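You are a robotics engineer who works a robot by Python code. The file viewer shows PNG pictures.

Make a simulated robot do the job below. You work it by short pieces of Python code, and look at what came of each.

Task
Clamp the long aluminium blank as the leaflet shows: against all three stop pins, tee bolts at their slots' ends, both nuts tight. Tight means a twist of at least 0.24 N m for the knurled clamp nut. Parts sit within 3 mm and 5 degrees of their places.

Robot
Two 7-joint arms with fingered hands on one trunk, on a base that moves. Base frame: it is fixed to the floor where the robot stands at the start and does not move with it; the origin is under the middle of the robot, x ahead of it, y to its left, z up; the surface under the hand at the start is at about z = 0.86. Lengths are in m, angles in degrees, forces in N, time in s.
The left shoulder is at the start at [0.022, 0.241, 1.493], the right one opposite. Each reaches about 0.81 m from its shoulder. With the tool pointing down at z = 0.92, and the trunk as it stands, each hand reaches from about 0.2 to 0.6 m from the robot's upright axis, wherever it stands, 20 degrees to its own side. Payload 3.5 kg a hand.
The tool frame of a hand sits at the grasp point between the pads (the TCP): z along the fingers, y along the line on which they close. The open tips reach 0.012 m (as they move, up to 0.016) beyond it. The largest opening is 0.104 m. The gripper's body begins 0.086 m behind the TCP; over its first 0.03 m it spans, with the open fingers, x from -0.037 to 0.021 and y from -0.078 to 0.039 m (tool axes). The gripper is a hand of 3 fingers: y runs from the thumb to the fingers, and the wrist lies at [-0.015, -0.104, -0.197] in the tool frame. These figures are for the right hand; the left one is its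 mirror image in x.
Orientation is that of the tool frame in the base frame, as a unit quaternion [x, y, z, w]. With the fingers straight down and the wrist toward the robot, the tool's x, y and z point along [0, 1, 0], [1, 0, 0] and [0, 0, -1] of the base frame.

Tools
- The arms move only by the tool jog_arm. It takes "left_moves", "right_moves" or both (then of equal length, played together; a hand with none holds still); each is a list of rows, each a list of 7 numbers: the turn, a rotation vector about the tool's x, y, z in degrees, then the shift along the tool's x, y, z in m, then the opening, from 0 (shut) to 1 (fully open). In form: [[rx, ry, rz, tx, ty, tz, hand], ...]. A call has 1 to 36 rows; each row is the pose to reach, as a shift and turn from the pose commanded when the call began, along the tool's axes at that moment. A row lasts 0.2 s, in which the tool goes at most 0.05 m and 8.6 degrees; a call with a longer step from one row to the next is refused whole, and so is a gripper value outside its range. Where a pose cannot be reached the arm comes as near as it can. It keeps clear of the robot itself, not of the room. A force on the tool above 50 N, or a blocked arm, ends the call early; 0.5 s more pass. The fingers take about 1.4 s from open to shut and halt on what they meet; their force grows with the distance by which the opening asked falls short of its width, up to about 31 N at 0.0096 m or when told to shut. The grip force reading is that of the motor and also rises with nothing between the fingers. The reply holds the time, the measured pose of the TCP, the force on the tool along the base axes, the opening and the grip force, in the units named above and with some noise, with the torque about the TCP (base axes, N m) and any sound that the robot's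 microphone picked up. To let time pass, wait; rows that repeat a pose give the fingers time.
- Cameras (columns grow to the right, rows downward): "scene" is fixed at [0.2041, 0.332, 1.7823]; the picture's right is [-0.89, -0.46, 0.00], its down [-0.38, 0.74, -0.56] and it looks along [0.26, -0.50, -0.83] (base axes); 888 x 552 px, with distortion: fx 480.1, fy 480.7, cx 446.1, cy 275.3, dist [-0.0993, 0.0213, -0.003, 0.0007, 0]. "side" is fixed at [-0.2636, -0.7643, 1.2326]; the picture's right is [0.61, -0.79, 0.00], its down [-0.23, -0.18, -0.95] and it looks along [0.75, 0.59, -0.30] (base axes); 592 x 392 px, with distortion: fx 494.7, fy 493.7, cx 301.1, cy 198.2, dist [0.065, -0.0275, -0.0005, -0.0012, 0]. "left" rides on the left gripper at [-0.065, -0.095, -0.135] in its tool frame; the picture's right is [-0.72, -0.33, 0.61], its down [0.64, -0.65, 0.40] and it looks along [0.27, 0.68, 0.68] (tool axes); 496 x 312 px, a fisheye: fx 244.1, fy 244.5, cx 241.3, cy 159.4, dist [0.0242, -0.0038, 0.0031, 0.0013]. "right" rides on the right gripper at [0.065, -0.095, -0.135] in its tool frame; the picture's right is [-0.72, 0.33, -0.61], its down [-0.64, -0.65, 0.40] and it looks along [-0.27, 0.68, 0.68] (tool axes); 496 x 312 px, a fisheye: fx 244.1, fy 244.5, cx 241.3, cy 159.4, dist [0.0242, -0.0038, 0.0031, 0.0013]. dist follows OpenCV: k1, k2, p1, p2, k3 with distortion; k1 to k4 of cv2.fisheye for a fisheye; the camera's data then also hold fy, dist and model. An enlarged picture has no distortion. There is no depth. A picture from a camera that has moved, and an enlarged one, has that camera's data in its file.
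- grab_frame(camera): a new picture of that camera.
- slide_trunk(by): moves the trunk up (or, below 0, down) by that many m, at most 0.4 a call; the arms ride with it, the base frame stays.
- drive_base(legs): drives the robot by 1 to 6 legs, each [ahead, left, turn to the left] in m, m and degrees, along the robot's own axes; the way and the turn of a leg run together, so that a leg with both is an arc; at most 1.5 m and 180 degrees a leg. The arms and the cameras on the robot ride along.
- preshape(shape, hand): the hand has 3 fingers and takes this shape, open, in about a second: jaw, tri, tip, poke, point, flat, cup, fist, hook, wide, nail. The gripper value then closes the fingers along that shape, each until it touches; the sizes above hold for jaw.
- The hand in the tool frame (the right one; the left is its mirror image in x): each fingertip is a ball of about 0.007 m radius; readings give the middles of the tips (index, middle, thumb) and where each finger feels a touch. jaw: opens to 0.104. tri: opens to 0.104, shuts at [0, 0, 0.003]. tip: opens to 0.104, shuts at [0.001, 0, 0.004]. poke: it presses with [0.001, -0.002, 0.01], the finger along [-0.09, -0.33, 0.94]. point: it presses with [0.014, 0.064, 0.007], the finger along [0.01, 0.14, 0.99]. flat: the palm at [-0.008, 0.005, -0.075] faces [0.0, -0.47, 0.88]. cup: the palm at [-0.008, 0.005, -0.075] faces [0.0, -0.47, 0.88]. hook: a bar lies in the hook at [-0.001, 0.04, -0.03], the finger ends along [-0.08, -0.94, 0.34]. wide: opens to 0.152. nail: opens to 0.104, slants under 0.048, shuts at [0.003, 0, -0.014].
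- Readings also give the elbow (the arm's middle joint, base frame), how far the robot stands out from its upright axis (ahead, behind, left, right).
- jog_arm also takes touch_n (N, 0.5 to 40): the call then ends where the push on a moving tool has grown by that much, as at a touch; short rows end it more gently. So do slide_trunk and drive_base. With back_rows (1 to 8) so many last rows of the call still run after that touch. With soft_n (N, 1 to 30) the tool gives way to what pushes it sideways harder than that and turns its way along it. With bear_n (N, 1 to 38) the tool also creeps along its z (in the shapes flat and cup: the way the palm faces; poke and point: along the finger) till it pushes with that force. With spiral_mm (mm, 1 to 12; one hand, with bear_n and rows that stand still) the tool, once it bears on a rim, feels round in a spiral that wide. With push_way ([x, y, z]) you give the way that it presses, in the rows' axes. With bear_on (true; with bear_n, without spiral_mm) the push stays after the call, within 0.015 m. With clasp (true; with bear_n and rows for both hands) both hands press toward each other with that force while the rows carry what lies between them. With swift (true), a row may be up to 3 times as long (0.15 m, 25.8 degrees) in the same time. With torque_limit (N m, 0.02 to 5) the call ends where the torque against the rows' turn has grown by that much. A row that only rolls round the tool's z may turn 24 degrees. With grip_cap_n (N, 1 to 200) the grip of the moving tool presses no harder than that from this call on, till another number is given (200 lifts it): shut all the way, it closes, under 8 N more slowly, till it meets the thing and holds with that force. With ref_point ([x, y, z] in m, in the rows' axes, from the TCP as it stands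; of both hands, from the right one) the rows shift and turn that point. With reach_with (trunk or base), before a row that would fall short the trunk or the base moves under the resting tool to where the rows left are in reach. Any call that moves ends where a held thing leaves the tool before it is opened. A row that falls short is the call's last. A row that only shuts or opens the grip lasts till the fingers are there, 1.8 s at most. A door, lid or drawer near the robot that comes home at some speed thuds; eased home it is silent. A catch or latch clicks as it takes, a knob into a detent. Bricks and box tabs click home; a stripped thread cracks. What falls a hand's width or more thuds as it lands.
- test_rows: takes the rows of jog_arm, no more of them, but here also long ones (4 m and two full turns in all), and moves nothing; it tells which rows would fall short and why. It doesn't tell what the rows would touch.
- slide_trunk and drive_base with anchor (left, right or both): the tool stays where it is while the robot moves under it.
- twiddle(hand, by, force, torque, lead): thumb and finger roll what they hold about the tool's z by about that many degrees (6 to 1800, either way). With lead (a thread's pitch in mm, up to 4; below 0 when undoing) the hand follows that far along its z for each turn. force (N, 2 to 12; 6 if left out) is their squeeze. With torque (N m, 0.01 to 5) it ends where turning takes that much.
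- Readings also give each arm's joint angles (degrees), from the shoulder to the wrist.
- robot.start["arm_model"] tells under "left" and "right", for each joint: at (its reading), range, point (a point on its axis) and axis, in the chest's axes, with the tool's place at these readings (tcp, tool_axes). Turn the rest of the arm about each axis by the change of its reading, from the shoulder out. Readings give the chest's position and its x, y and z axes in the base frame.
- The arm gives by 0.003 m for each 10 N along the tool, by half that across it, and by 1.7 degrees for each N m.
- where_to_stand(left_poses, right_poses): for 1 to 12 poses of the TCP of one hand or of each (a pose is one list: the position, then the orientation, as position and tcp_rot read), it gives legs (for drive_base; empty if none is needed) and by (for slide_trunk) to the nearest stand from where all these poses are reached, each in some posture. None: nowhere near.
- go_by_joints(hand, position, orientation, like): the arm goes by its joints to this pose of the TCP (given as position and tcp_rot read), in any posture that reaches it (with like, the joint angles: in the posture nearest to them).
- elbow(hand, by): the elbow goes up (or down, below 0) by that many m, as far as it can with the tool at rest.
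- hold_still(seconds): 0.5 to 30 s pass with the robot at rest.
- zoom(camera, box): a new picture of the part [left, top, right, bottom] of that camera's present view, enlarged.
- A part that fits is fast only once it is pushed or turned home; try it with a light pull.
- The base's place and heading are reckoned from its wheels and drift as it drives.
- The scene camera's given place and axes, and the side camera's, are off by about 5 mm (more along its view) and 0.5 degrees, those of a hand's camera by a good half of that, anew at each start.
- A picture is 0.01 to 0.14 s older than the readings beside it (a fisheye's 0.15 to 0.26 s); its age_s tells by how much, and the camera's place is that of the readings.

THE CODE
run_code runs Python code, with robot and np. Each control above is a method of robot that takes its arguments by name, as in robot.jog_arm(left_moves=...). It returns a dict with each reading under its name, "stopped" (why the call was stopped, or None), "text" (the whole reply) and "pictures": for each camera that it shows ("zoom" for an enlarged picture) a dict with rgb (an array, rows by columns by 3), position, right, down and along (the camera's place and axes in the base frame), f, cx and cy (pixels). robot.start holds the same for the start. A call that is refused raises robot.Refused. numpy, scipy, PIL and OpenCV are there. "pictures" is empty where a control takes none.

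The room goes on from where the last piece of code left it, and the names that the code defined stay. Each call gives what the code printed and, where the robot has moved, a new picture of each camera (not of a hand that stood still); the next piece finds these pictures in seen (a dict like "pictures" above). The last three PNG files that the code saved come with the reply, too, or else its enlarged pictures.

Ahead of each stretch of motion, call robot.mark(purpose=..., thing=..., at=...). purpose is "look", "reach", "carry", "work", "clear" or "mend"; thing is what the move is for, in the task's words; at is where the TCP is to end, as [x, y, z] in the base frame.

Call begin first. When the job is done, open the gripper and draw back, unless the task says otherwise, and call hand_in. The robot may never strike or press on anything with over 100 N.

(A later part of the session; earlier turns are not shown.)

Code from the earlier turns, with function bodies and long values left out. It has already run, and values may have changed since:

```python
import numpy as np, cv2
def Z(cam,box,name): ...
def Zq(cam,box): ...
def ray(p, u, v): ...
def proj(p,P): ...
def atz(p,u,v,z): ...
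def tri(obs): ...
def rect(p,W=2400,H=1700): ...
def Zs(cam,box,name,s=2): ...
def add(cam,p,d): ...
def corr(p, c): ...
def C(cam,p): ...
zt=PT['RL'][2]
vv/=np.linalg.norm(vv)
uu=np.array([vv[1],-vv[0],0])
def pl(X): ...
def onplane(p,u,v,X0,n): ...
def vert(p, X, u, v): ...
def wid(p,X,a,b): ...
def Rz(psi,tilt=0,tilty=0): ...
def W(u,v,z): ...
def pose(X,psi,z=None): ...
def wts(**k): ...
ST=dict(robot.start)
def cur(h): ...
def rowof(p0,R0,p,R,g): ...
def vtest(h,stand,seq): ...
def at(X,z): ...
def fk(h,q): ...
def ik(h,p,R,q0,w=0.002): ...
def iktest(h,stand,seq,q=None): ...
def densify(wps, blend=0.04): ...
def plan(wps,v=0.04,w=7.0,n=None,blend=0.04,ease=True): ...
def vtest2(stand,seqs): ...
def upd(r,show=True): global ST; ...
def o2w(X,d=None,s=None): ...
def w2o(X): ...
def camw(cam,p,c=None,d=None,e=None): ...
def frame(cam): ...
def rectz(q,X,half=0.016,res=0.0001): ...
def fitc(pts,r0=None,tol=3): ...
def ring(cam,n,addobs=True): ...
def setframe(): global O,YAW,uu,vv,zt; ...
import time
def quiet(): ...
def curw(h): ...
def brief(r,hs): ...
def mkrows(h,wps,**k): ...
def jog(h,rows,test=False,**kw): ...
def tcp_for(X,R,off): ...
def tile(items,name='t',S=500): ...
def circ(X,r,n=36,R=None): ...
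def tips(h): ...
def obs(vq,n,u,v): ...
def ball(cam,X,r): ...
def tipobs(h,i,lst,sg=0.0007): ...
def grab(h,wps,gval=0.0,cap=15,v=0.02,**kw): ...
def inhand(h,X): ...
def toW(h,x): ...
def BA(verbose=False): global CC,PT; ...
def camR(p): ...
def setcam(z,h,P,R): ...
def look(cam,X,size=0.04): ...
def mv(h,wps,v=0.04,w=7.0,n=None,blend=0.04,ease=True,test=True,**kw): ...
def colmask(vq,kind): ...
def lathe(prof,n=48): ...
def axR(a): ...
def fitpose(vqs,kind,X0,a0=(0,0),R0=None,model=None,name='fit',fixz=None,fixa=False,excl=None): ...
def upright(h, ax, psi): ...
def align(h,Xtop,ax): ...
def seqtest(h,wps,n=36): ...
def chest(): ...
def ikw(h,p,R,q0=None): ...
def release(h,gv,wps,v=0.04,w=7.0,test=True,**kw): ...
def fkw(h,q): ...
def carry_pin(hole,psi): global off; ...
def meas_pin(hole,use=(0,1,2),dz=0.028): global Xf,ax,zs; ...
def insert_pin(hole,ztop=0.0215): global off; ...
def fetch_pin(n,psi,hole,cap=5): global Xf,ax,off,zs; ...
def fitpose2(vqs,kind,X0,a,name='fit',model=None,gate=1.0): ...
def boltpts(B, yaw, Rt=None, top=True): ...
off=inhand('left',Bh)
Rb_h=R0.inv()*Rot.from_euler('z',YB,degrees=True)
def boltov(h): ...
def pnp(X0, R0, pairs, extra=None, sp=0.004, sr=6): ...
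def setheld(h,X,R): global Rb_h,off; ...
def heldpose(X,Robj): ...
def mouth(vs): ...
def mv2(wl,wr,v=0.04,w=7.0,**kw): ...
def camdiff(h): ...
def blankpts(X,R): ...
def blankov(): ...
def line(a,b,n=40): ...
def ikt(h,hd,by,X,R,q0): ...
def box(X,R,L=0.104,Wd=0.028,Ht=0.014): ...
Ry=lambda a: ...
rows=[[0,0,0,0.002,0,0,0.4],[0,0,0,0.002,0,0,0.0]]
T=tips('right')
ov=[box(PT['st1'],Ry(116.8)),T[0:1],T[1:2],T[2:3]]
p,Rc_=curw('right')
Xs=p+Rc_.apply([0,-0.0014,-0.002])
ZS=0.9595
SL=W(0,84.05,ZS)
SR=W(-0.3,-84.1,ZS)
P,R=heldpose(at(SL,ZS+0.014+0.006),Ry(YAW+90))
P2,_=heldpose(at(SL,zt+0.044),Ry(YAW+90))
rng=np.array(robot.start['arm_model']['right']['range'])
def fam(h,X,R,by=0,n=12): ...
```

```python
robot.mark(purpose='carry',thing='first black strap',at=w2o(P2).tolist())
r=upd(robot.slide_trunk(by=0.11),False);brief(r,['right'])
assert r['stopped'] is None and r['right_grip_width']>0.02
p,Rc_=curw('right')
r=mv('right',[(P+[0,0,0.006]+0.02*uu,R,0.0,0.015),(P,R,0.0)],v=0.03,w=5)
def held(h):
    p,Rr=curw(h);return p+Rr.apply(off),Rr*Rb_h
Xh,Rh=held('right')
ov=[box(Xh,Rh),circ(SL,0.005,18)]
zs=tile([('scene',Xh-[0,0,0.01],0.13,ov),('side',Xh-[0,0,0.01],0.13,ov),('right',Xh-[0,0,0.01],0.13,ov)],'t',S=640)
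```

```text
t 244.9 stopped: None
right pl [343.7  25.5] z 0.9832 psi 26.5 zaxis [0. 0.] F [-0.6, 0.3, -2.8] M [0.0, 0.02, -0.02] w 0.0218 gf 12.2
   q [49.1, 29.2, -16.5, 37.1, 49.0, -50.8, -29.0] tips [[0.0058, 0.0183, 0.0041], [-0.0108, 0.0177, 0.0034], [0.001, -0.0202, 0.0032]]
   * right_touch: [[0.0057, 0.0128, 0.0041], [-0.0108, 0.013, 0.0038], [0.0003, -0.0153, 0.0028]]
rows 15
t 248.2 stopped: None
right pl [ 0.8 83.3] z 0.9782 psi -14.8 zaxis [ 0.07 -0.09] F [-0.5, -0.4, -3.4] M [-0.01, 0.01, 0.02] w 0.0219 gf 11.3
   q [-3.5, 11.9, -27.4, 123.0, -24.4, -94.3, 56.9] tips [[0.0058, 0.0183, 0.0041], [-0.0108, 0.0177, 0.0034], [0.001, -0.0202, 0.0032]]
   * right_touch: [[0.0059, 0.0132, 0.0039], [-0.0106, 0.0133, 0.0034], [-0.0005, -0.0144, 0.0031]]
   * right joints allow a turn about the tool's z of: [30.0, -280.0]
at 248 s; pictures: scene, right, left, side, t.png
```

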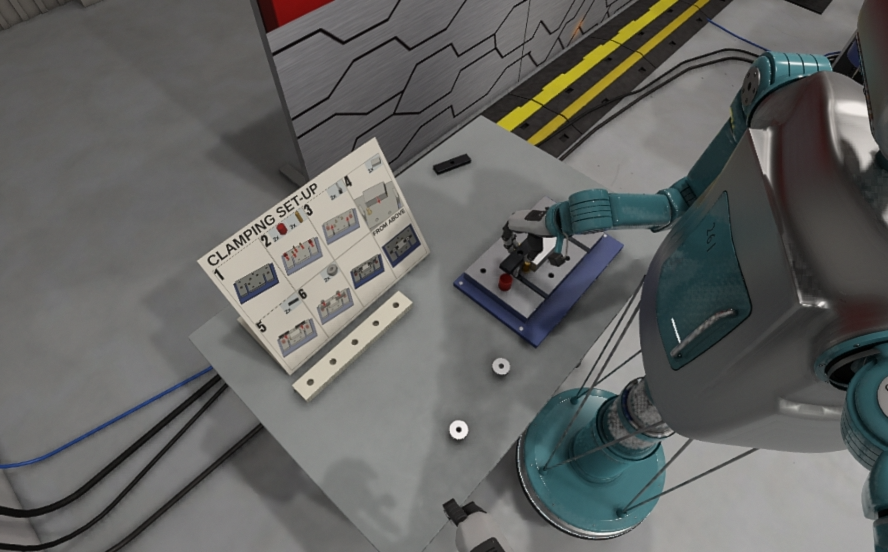

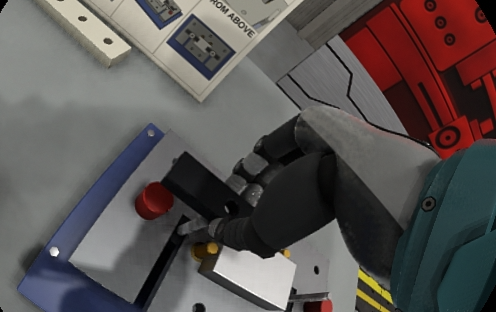

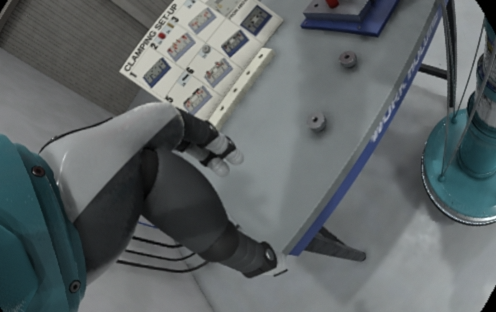

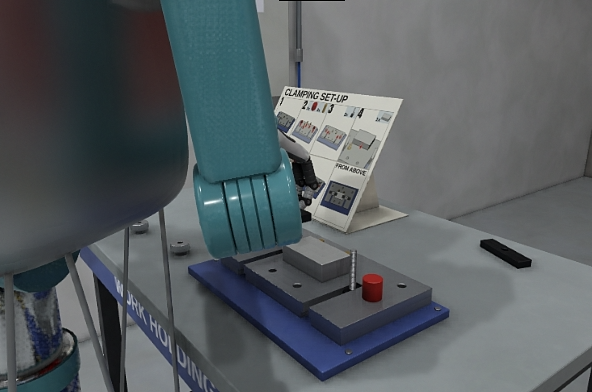

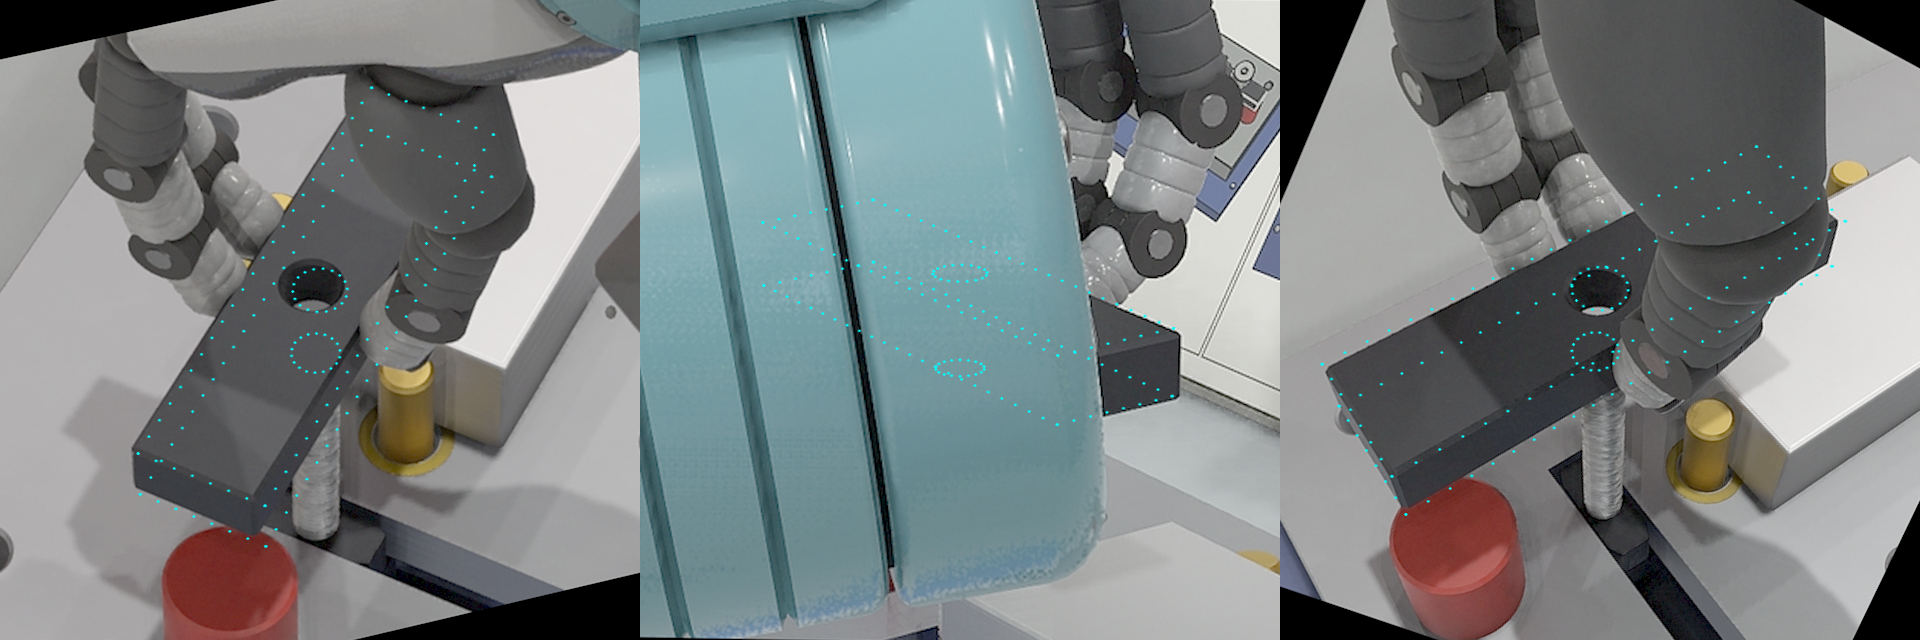

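```python
p,Rc_=curw('right')
c=-0.0006*uu-0.0008*vv
dz=[0.002,0.004,0.0055,0.007,0.009,0.012,0.016,0.021,0.026,0.030,0.032,0.0335,0.035,0.0365,0.038]
rows=[rowof(p,Rc_,p+c*min(1,(i+1)/2)-[0,0,z],Rc_,0.0) for i,z in enumerate(dz)]
r=jog('right',rows,touch_n=4)
time.sleep(0.5)
Xh,Rh=held('right');print(pl(Xh))
TL=at(SL,zt+0.044)
ov=[box(TL,Ry(YAW+90)),circ(SL,0.005,18)]
zs=tile([('scene',TL,0.13,ov),('side',TL,0.13,ov),('right',TL,0.13,ov)],'t',S=640)
```

```text
t 251.8 stopped: stopped in row 15 (right hand): the force on the tool changed by as much as was asked; the commanded pose now lies on the row's line, as far along as the tool got
right pl [ 0.7 81.3] z 0.9433 psi -14.8 zaxis [-0.02 -0.16] F [0.0, 0.0, -1.7] M [0.01, -0.02, 0.0] w 0.0219 gf 12.5
   q [-5.0, 12.8, -28.0, 117.3, -24.7, -88.0, 60.8] tips [[0.0064, 0.017, 0.0037], [-0.0094, 0.0179, 0.0032], [0.001, -0.0202, 0.0032]]
   * right_touch: [[0.0061, 0.0137, 0.004], [-0.0107, 0.0124, 0.0045], [-0.0003, -0.0147, 0.0028]]
   * right joints allow a turn about the tool's z of: [30.0, -280.0]
   * stopped in row 15 (right hand): the force on the tool changed by as much as was asked; the commanded pose now lies on the row's line, as far along as the tool got
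[-0.6592 81.268  44.9266]
at 252 s; pictures: scene, right, side, t.png
```

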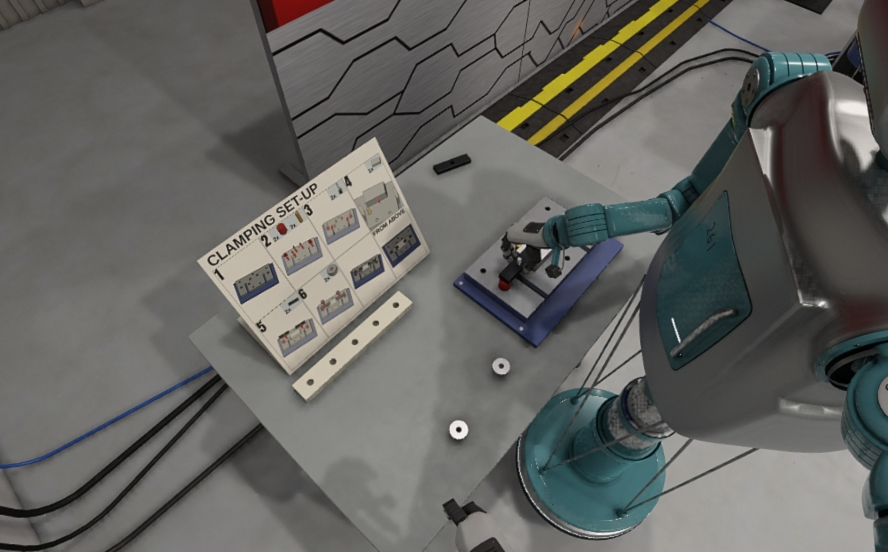

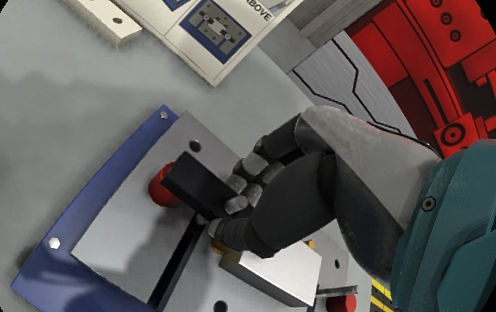

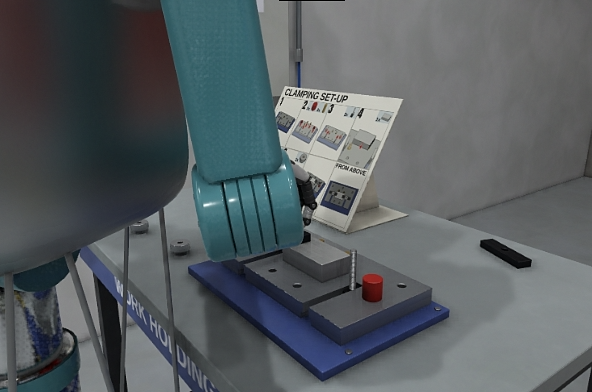

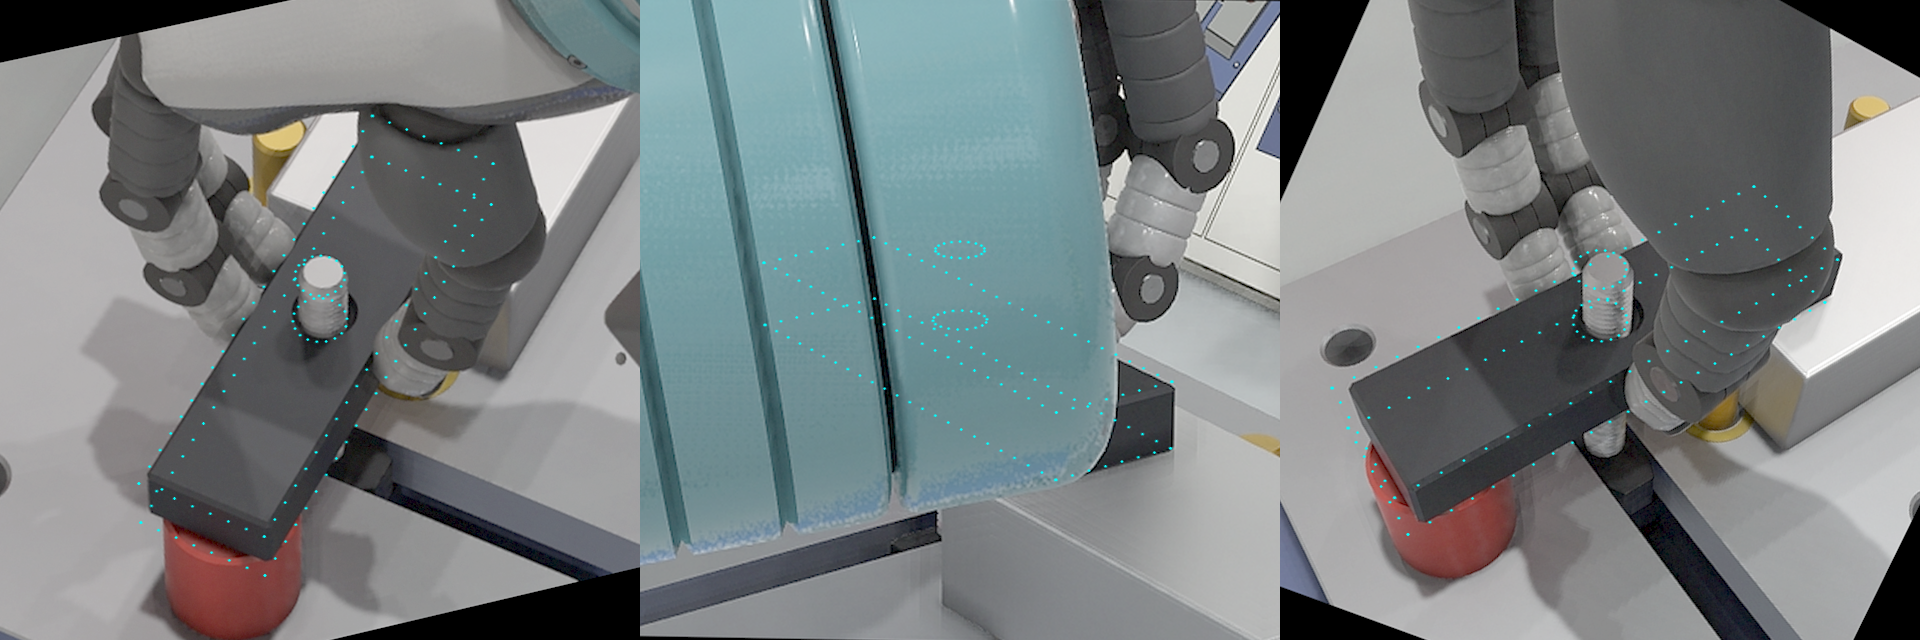

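```python
p,Rc_=curw('right')
R2=Rz(-34.4);P=at(PT['st2'],0.9885)
print(seqtest('right',[(at(p,0.985),Rc_),(P,R2)]),ikw('right',P,R2)[:2])
rows=[[0,0,0,0,0,0.001,0.0],[0,0,0,0,0,0.002,0.0],[0,0,0,0,0,0.002,0.5]]
r=jog('right',rows)
TL=at(SL,zt+0.044)
ov=[box(TL,Ry(YAW+90)),circ(SL,0.005,18)]
zs=tile([('scene',TL,0.13,ov),('side',TL,0.13,ov),('right',TL,0.13,ov)],'t',S=640)
```

```text
every row is in reach (array([ 38.252 ,  32.0161,  -6.8487,  52.9142,   4.5449, -63.2901,  44.6039]), np.float64(0.0003756001753054763))
t 253.6 stopped: None
right pl [ 0.9 84.6] z 0.9418 psi -14.8 zaxis [-0.02 -0.16] F [0.5, -0.8, 0.2] M [0.0, -0.01, -0.02] w 0.0507 gf 0.0
   q [-5.0, 12.7, -28.1, 116.8, -24.8, -87.5, 61.0] tips [[0.0063, 0.0331, 0.0044], [-0.0101, 0.0326, 0.0041], [0.0006, -0.0342, 0.0036]]
   * right joints allow a turn about the tool's z of: [30.0, -280.0]
at 254 s; pictures: scene, right, side, t.png
```

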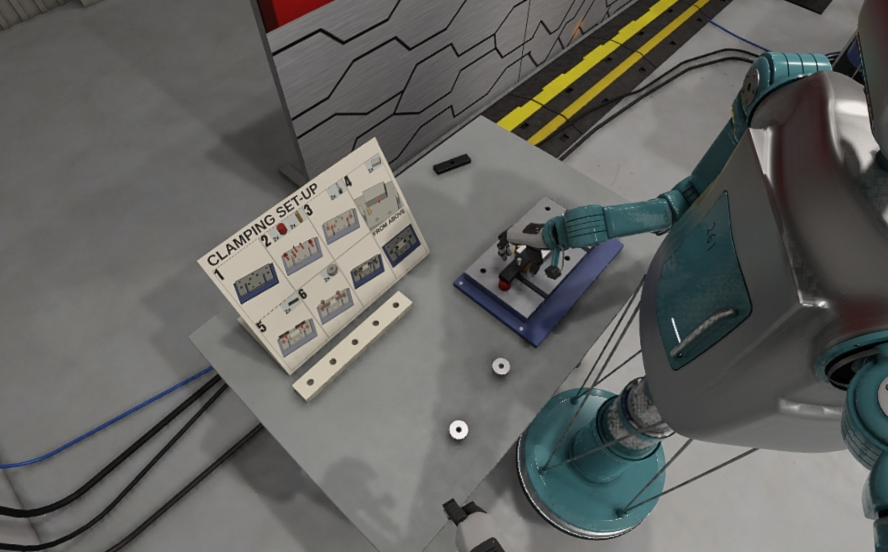

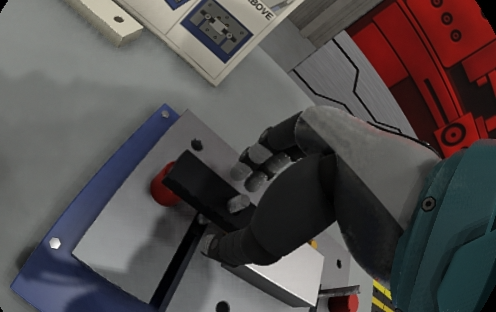

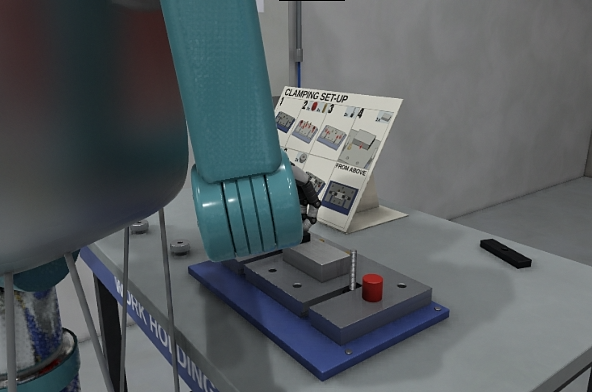

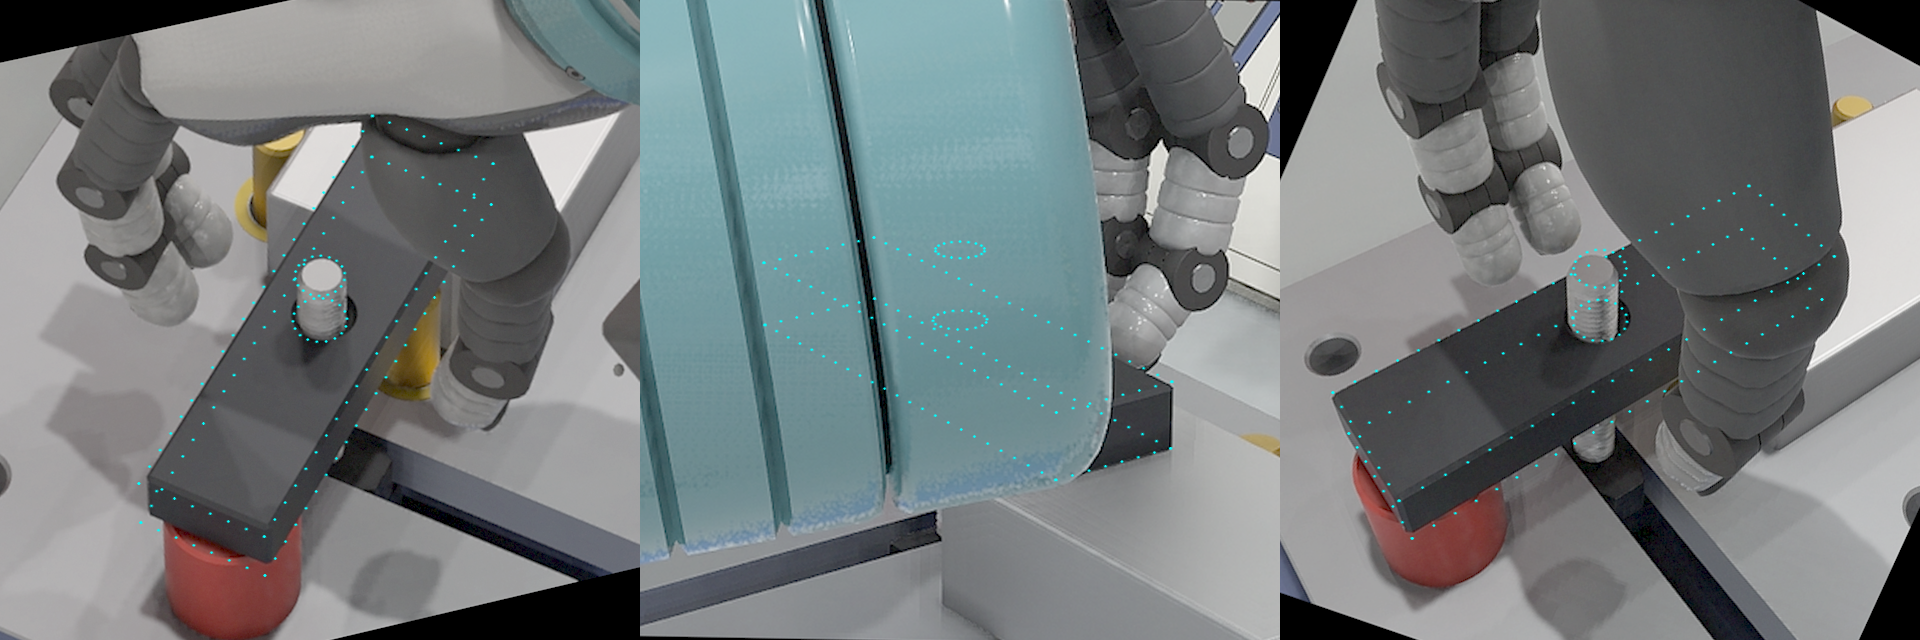

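```python
p,Rc_=curw('right')
robot.mark(purpose='reach',thing='second black strap',at=w2o(at(PT['st2'],0.8735)).tolist())
r=mv('right',[(at(p,0.99),Rc_,0.5,0.015),(P,R2,0.5)],v=0.04)
TL=at(SL,zt+0.044)
ov=[box(TL,Ry(YAW+90)),circ(SL,0.005,18)]
T=tips('right')
zs=tile([('scene',TL,0.13,ov),('side',TL,0.13,ov),('right',PT['st2'],0.13,[box(PT['st2'],Ry(55.6))])],'t',S=640)
```

```text
rows 14
t 256.8 stopped: None
right pl [ 356.6 -107.6] z 0.9892 psi -34.0 zaxis [-0.05  0.1 ] F [-0.1, -0.4, -0.6] M [-0.02, 0.01, 0.02] w 0.0505 gf 0.0
   q [37.1, 29.8, -1.1, 54.4, 1.3, -63.9, 41.1] tips [[0.0063, 0.0331, 0.0044], [-0.0101, 0.0326, 0.0041], [0.0006, -0.0342, 0.0036]]
   * right joints allow a turn about the tool's z of: [30.0, -60.0]
at 257 s; pictures: scene, right, side, t.png
```

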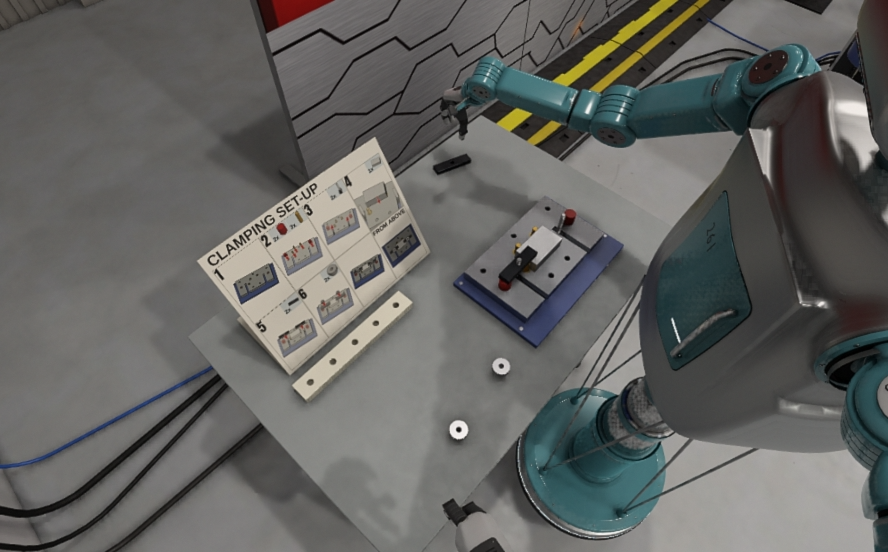

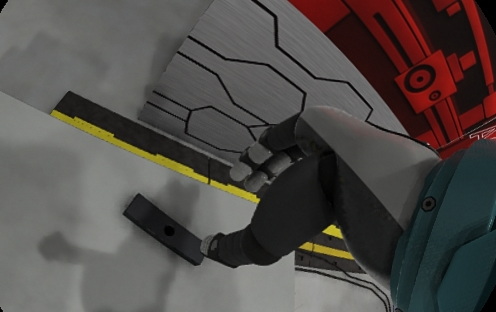

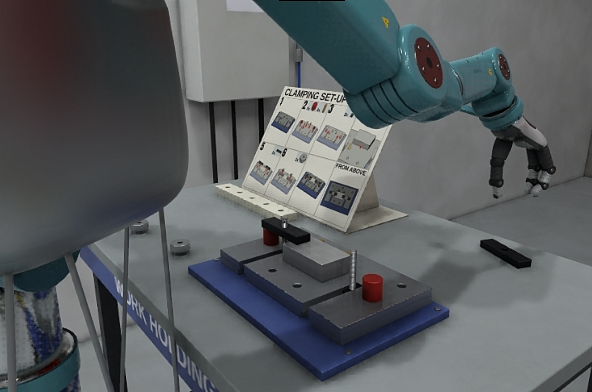

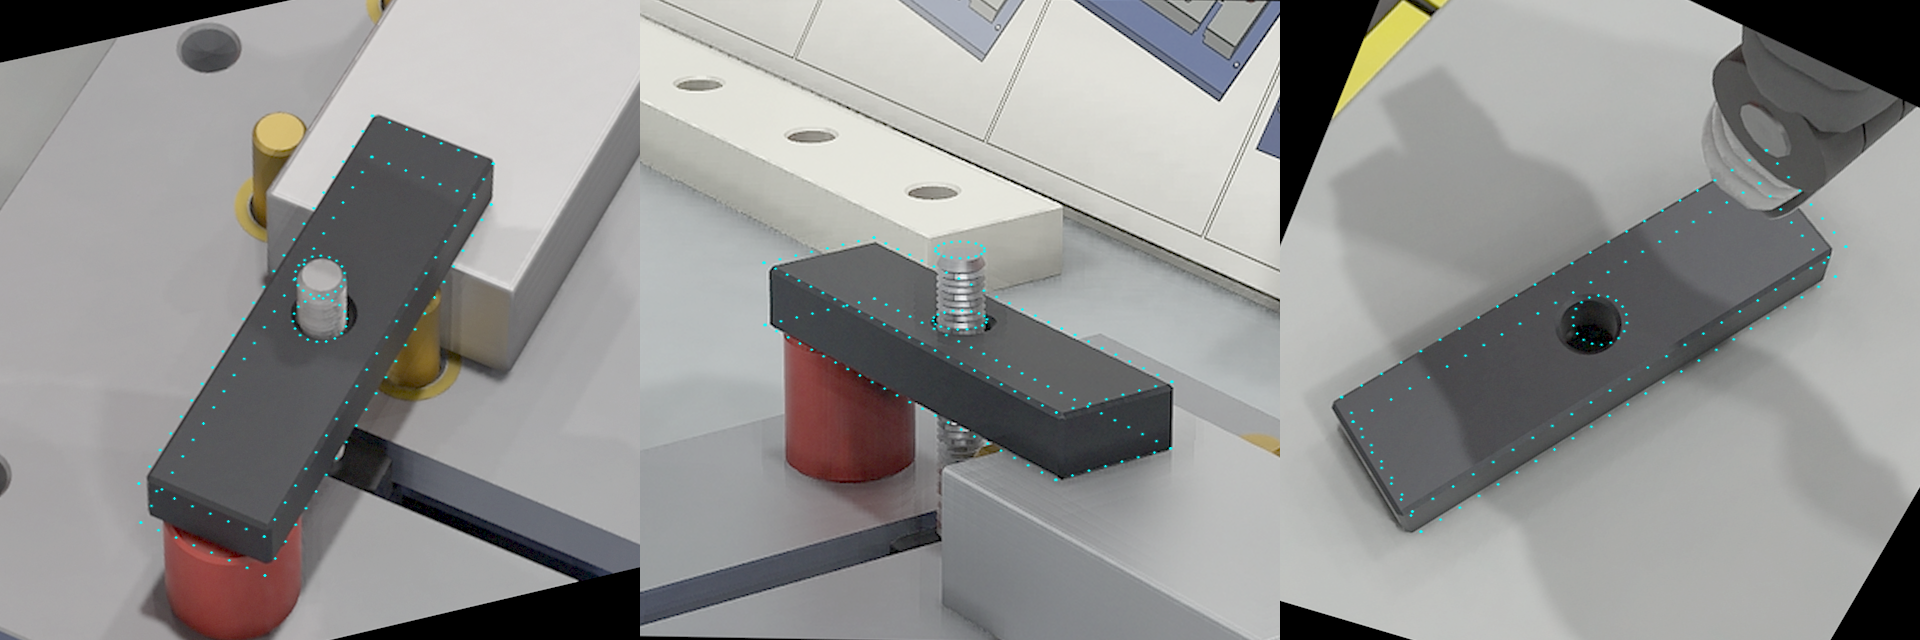

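```python
r=upd(robot.slide_trunk(by=-0.11),False);brief(r,['right'])
time.sleep(0.5)
T=tips('right');ov=[box(PT['st2'],Ry(55.6),L=0.102),T[0:1],T[1:2],T[2:3]]
print(inhand('right',PT['st2']))
zs=tile([('scene',PT['st2'],0.12,ov),('side',PT['st2'],0.12,ov),('right',PT['st2'],0.12,ov)],'t',S=600)
```

```text
t 258.7 stopped: None
right pl [ 358.  -109.3] z 0.88 psi -34.5 zaxis [0.15 0.21] F [-0.1, -1.1, -0.8] M [0.02, 0.0, 0.02] w 0.0505 gf 0.1
   q [35.5, 26.5, 7.9, 61.1, -3.3, -66.7, 36.9] tips [[0.0063, 0.0331, 0.0044], [-0.0101, 0.0326, 0.0041], [0.0006, -0.0342, 0.0036]]
[ 0.0022 -0.0014  0.0056]
at 259 s; pictures: scene, right, left, side, t.png
```

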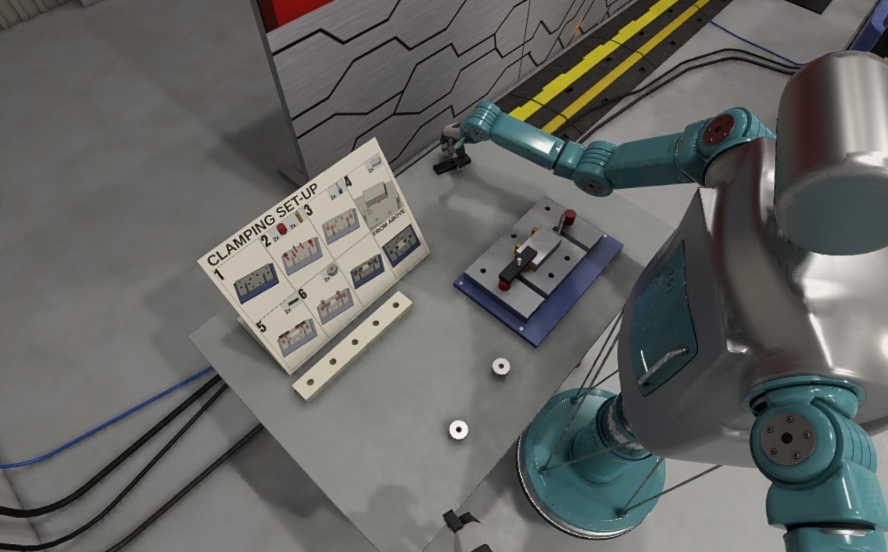

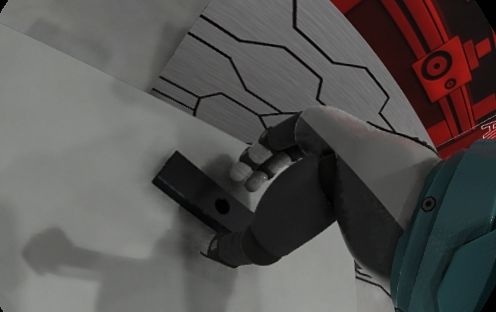

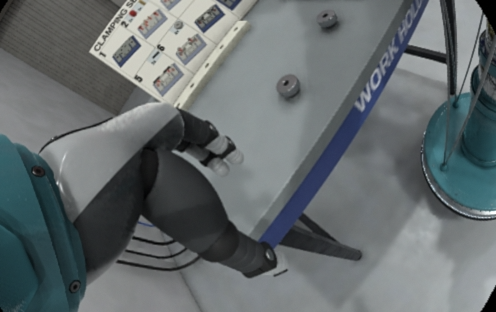

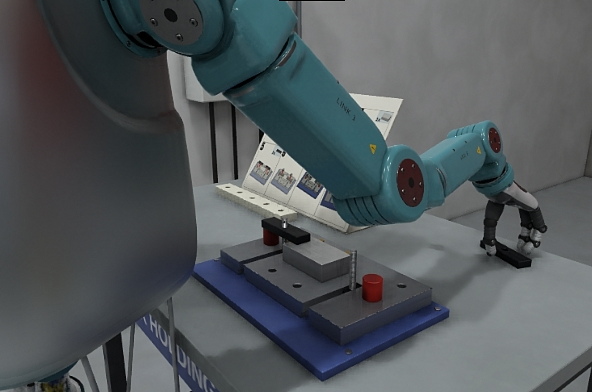

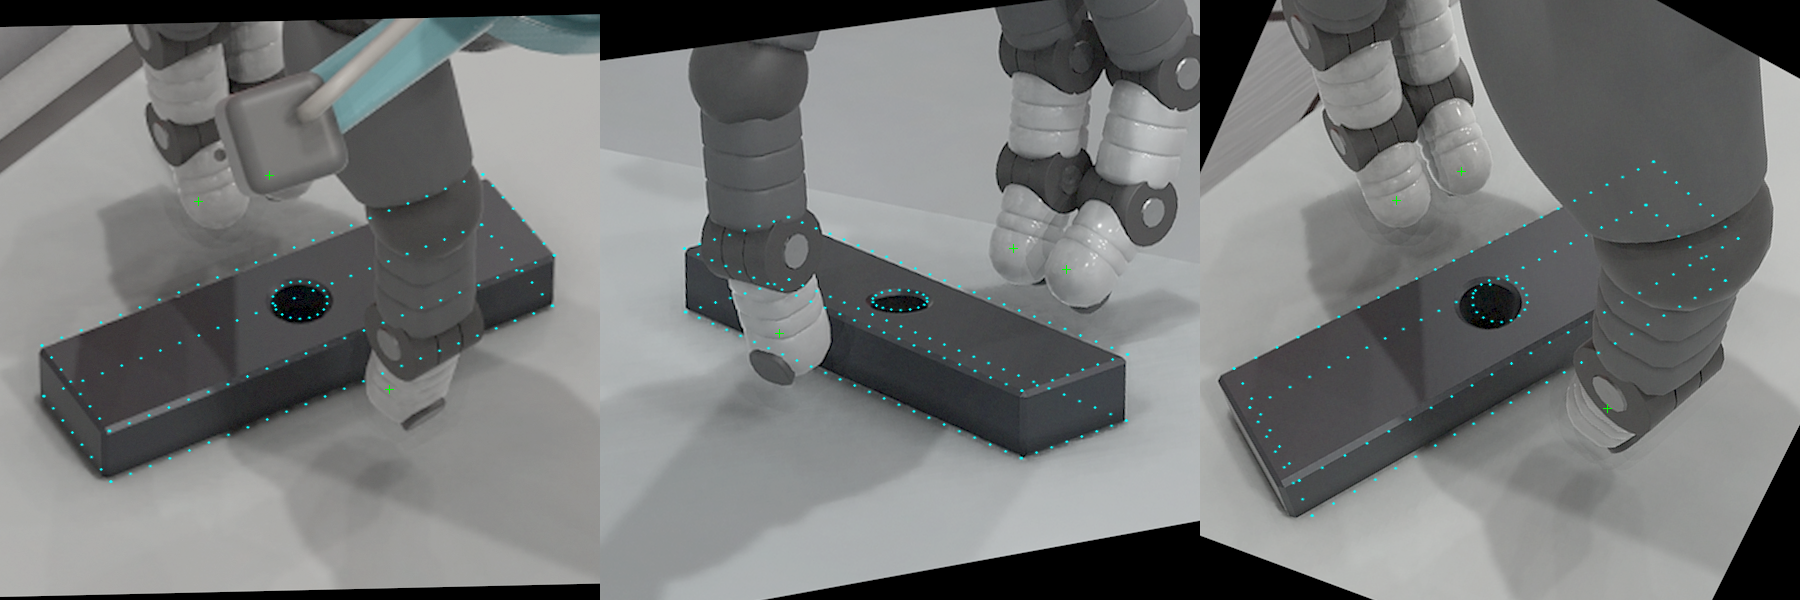

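```python
rows=[[0,0,0,0.0025,-0.0003,0.004,0.47],[0,0,0,0.0045,-0.0005,0.007,0.42],[0,0,0,0.0045,-0.0005,0.007,0.0]]
r=jog('right',rows,grip_cap_n=12)
time.sleep(0.3)
T=tips('right');ov=[box(PT['st2'],Ry(55.6),L=0.102),T[0:1],T[1:2],T[2:3]]
print(inhand('right',PT['st2']))
zs=tile([('scene',PT['st2'],0.12,ov),('side',PT['st2'],0.12,ov),('right',PT['st2'],0.12,ov)],'t',S=600)
p,Rc_=curw('right')
setheld('right',p+Rc_.apply([0,-0.0012,-0.002]),Ry(55.6))
P,R=heldpose(at(SR,ZS+0.014+0.005),Ry(YAW+90))
for by in(0.11,0.14,0.17):
    print(by)
    for o in fam('right',P,R,by,3): print('  ',o)
```

```text
t 260.2 stopped: None
right pl [ 357.4 -103.4] z 0.8722 psi -34.5 zaxis [0.15 0.21] F [0.4, -0.4, 1.5] M [-0.02, -0.04, 0.01] w 0.0257 gf 0.1
   q [35.9, 25.9, 7.5, 59.4, -4.0, -65.3, 37.6] tips [[0.006, 0.0198, 0.0037], [-0.0108, 0.0212, 0.0034], [-0.0001, -0.0217, 0.0026]]
   * right_touch: [[0.0075, 0.018, 0.0094], -, [-0.0002, -0.014, 0.003]]
   * right joints allow a turn about the tool's z of: [40.0, -70.0]
[-0.0031  0.001  -0.0022]
0.11
   ([-33.0, 6.0, 10.0, 140.0, -8.0, -72.0, 33.0], [-343.0, -241.0, 237.0])
   ([-34.0, 16.0, 6.0, 140.0, -8.0, -73.0, 44.0], [-316.0, -281.0, 248.0])
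   ([-35.0, 26.0, 1.0, 140.0, -9.0, -75.0, 54.0], [-285.0, -313.0, 263.0])
0.14
   ([-33.0, 6.0, 9.0, 134.0, -10.0, -65.0, 35.0], [-345.0, -241.0, 268.0])
   ([-34.0, 16.0, 4.0, 134.0, -11.0, -67.0, 46.0], [-317.0, -281.0, 279.0])
   ([-34.0, 29.0, -3.0, 134.0, -11.0, -70.0, 61.0], [-272.0, -322.0, 298.0])
0.17
   ([-33.0, 6.0, 8.0, 128.0, -11.0, -60.0, 37.0], [-345.0, -239.0, 297.0])
   ([-34.0, 17.0, 2.0, 128.0, -13.0, -62.0, 49.0], [-315.0, -280.0, 308.0])
   ([-33.0, 35.0, -10.0, 128.0, -14.0, -67.0, 70.0], [-247.0, -332.0, 335.0])
at 260 s; pictures: scene, right, side, t.png
```

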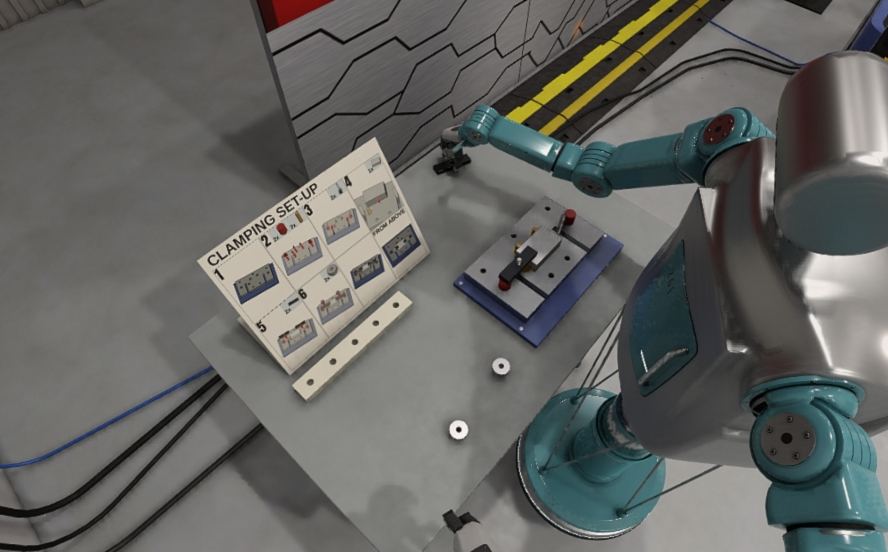

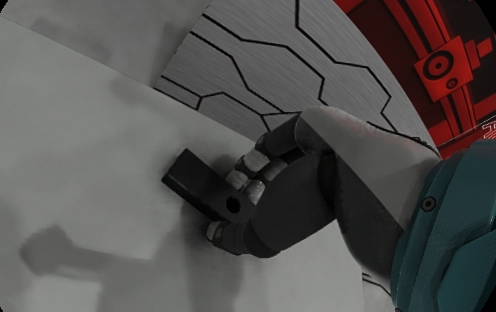

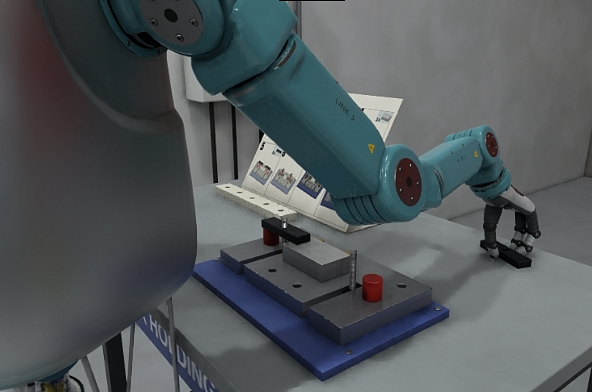

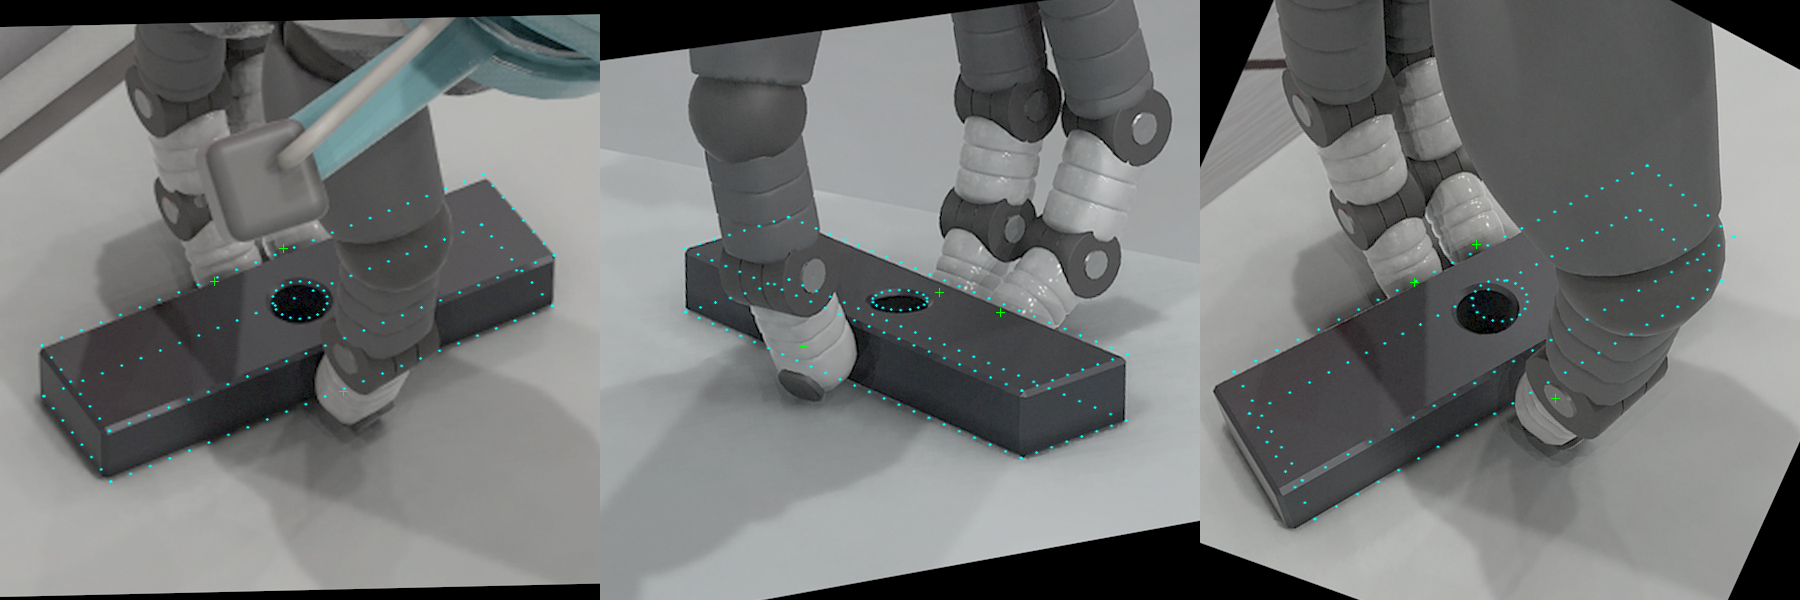

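```python
r=jog('right',[[0,0,0,0,0,-0.001,0.0],[0,0,0,0,0,-0.001,0.0],[0,0,0,0,0,-0.001,0.0]],grip_cap_n=12)
T=tips('right');ov=[box(PT['st2'],Ry(55.6),L=0.102),T[0:1],T[1:2],T[2:3]]
print(inhand('right',PT['st2']))
zs=tile([('scene',PT['st2'],0.12,ov),('side',PT['st2'],0.12,ov),('right',PT['st2'],0.12,ov)],'t',S=600)
```

```text
t 260.9 stopped: None
right pl [ 357.4 -103.7] z 0.8719 psi -34.6 zaxis [-0.05  0.1 ] F [0.3, 0.7, -0.5] M [0.03, -0.02, -0.01] w 0.0241 gf 12.1
   q [36.0, 25.9, 7.5, 59.4, -4.0, -65.3, 37.6] tips [[0.007, 0.0181, 0.0044], [-0.0114, 0.0184, 0.0028], [-0.0001, -0.0195, 0.0029]]
   * left_mean force: [0.21, 0.0, 0.07]
   * right_mean force: [-0.01, -0.3, -0.94]
   * right_touch: [[0.0072, 0.0143, 0.0055], [-0.0111, 0.0148, 0.0033], [-0.0002, -0.0136, 0.003]]
   * right joints allow a turn about the tool's z of: [40.0, -70.0]
[-0.0028  0.0009 -0.0025]
at 261 s; pictures: scene, side, t.png
```

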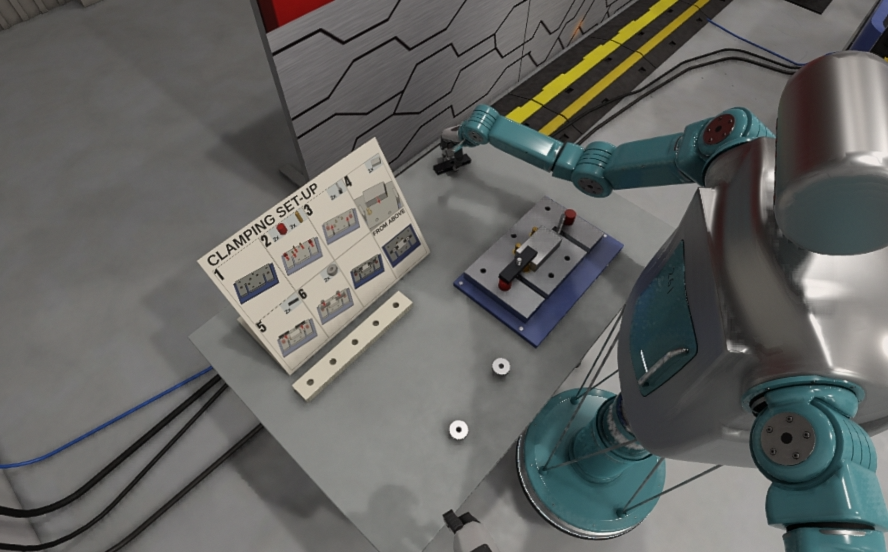

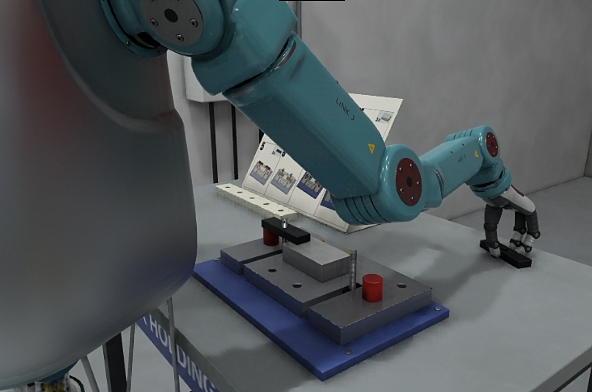

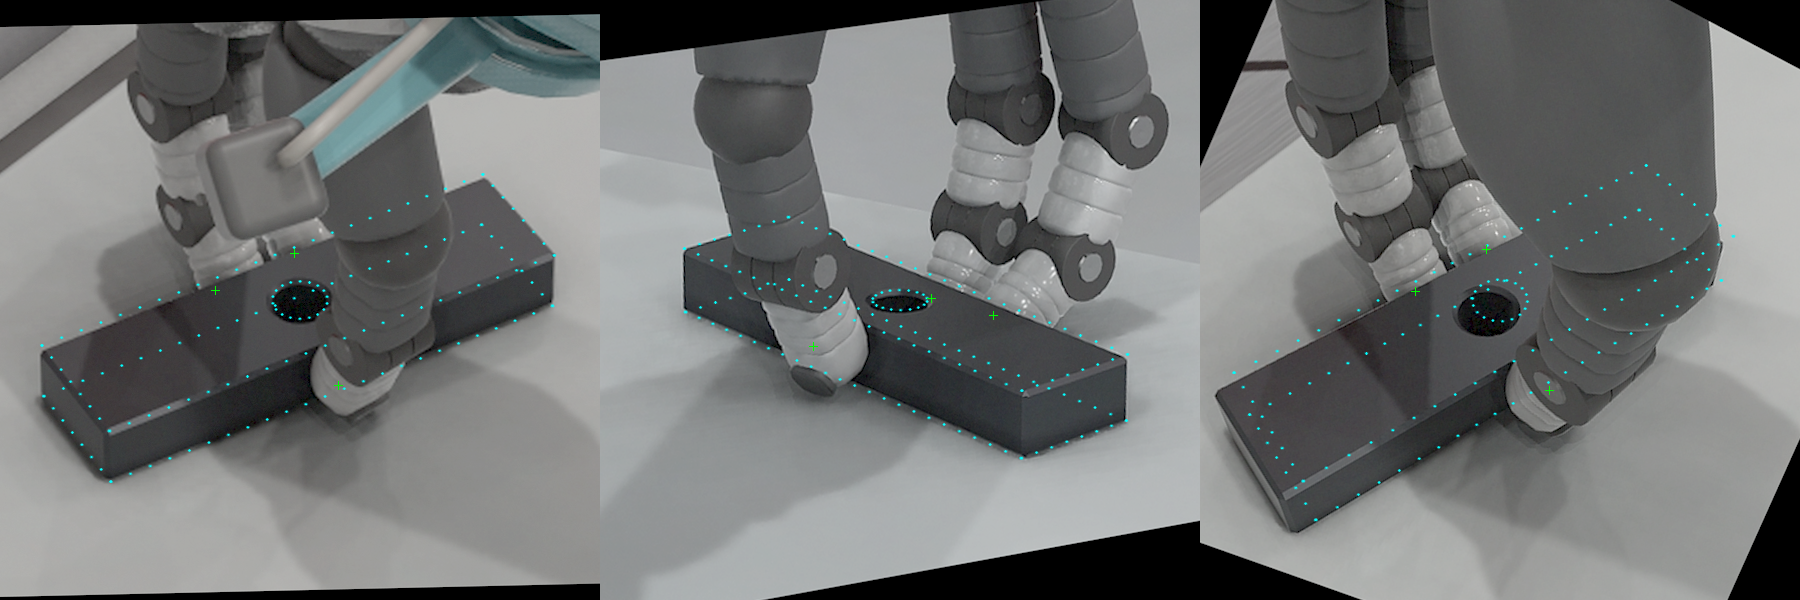

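```python
p,Rc_=curw('right')
setheld('right',p+Rc_.apply([0.0005,0,-0.0022]),Ry(56.3))
P,R=heldpose(at(SR,ZS+0.014+0.0045),Ry(YAW+90))
robot.mark(purpose='carry',thing='second black strap',at=w2o(at(P,0.942)).tolist())
r=upd(robot.slide_trunk(by=0.135),False);brief(r,['right'])
assert r['stopped'] is None and r['right_grip_width']>0.02
r=mv('right',[(P+[0,0,0.008]+0.02*uu,R,0.0,0.015),(P,R,0.0)],v=0.03,w=5)
Xh,Rh=held('right')
ov=[box(Xh,Rh,L=0.102),circ(SR,0.005,18)]
zs=tile([('scene',Xh-[0,0,0.01],0.13,ov),('side',Xh-[0,0,0.01],0.13,ov),('right',Xh-[0,0,0.01],0.13,ov)],'t',S=640)
```

```text
t 263.1 stopped: None
right pl [ 358.3 -103. ] z 1.0067 psi -34.6 zaxis [0.45 0.37] F [-0.4, -0.3, -2.4] M [0.03, 0.01, 0.0] w 0.0242 gf 12.0
   q [38.8, 22.5, 12.0, 51.0, -9.9, -61.1, 34.6] tips [[0.0053, 0.0184, 0.0037], [-0.0114, 0.0184, 0.0028], [-0.0001, -0.0195, 0.0029]]
   * right_touch: [[0.0052, 0.0132, 0.0038], [-0.0102, 0.014, 0.0024], [0.0003, -0.0144, 0.0027]]
rows 15
t 266.6 stopped: None
right pl [  0.2 -86.4] z 0.976 psi -15.7 zaxis [-0.18 -0.14] F [-0.9, -0.5, -2.2] M [0.04, 0.02, 0.0] w 0.0239 gf 12.0
   q [-32.6, 12.0, 5.6, 132.9, -10.1, -70.3, 40.3] tips [[0.0053, 0.0184, 0.0037], [-0.0114, 0.0184, 0.0028], [-0.0001, -0.0195, 0.0029]]
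   * right_touch: [[0.0058, 0.0137, 0.004], [-0.0109, 0.0139, 0.0028], [-0.0002, -0.0141, 0.0027]]
   * right joints allow a turn about the tool's z of: [30.0, -80.0]
at 267 s; pictures: scene, right, left, side, t.png
```

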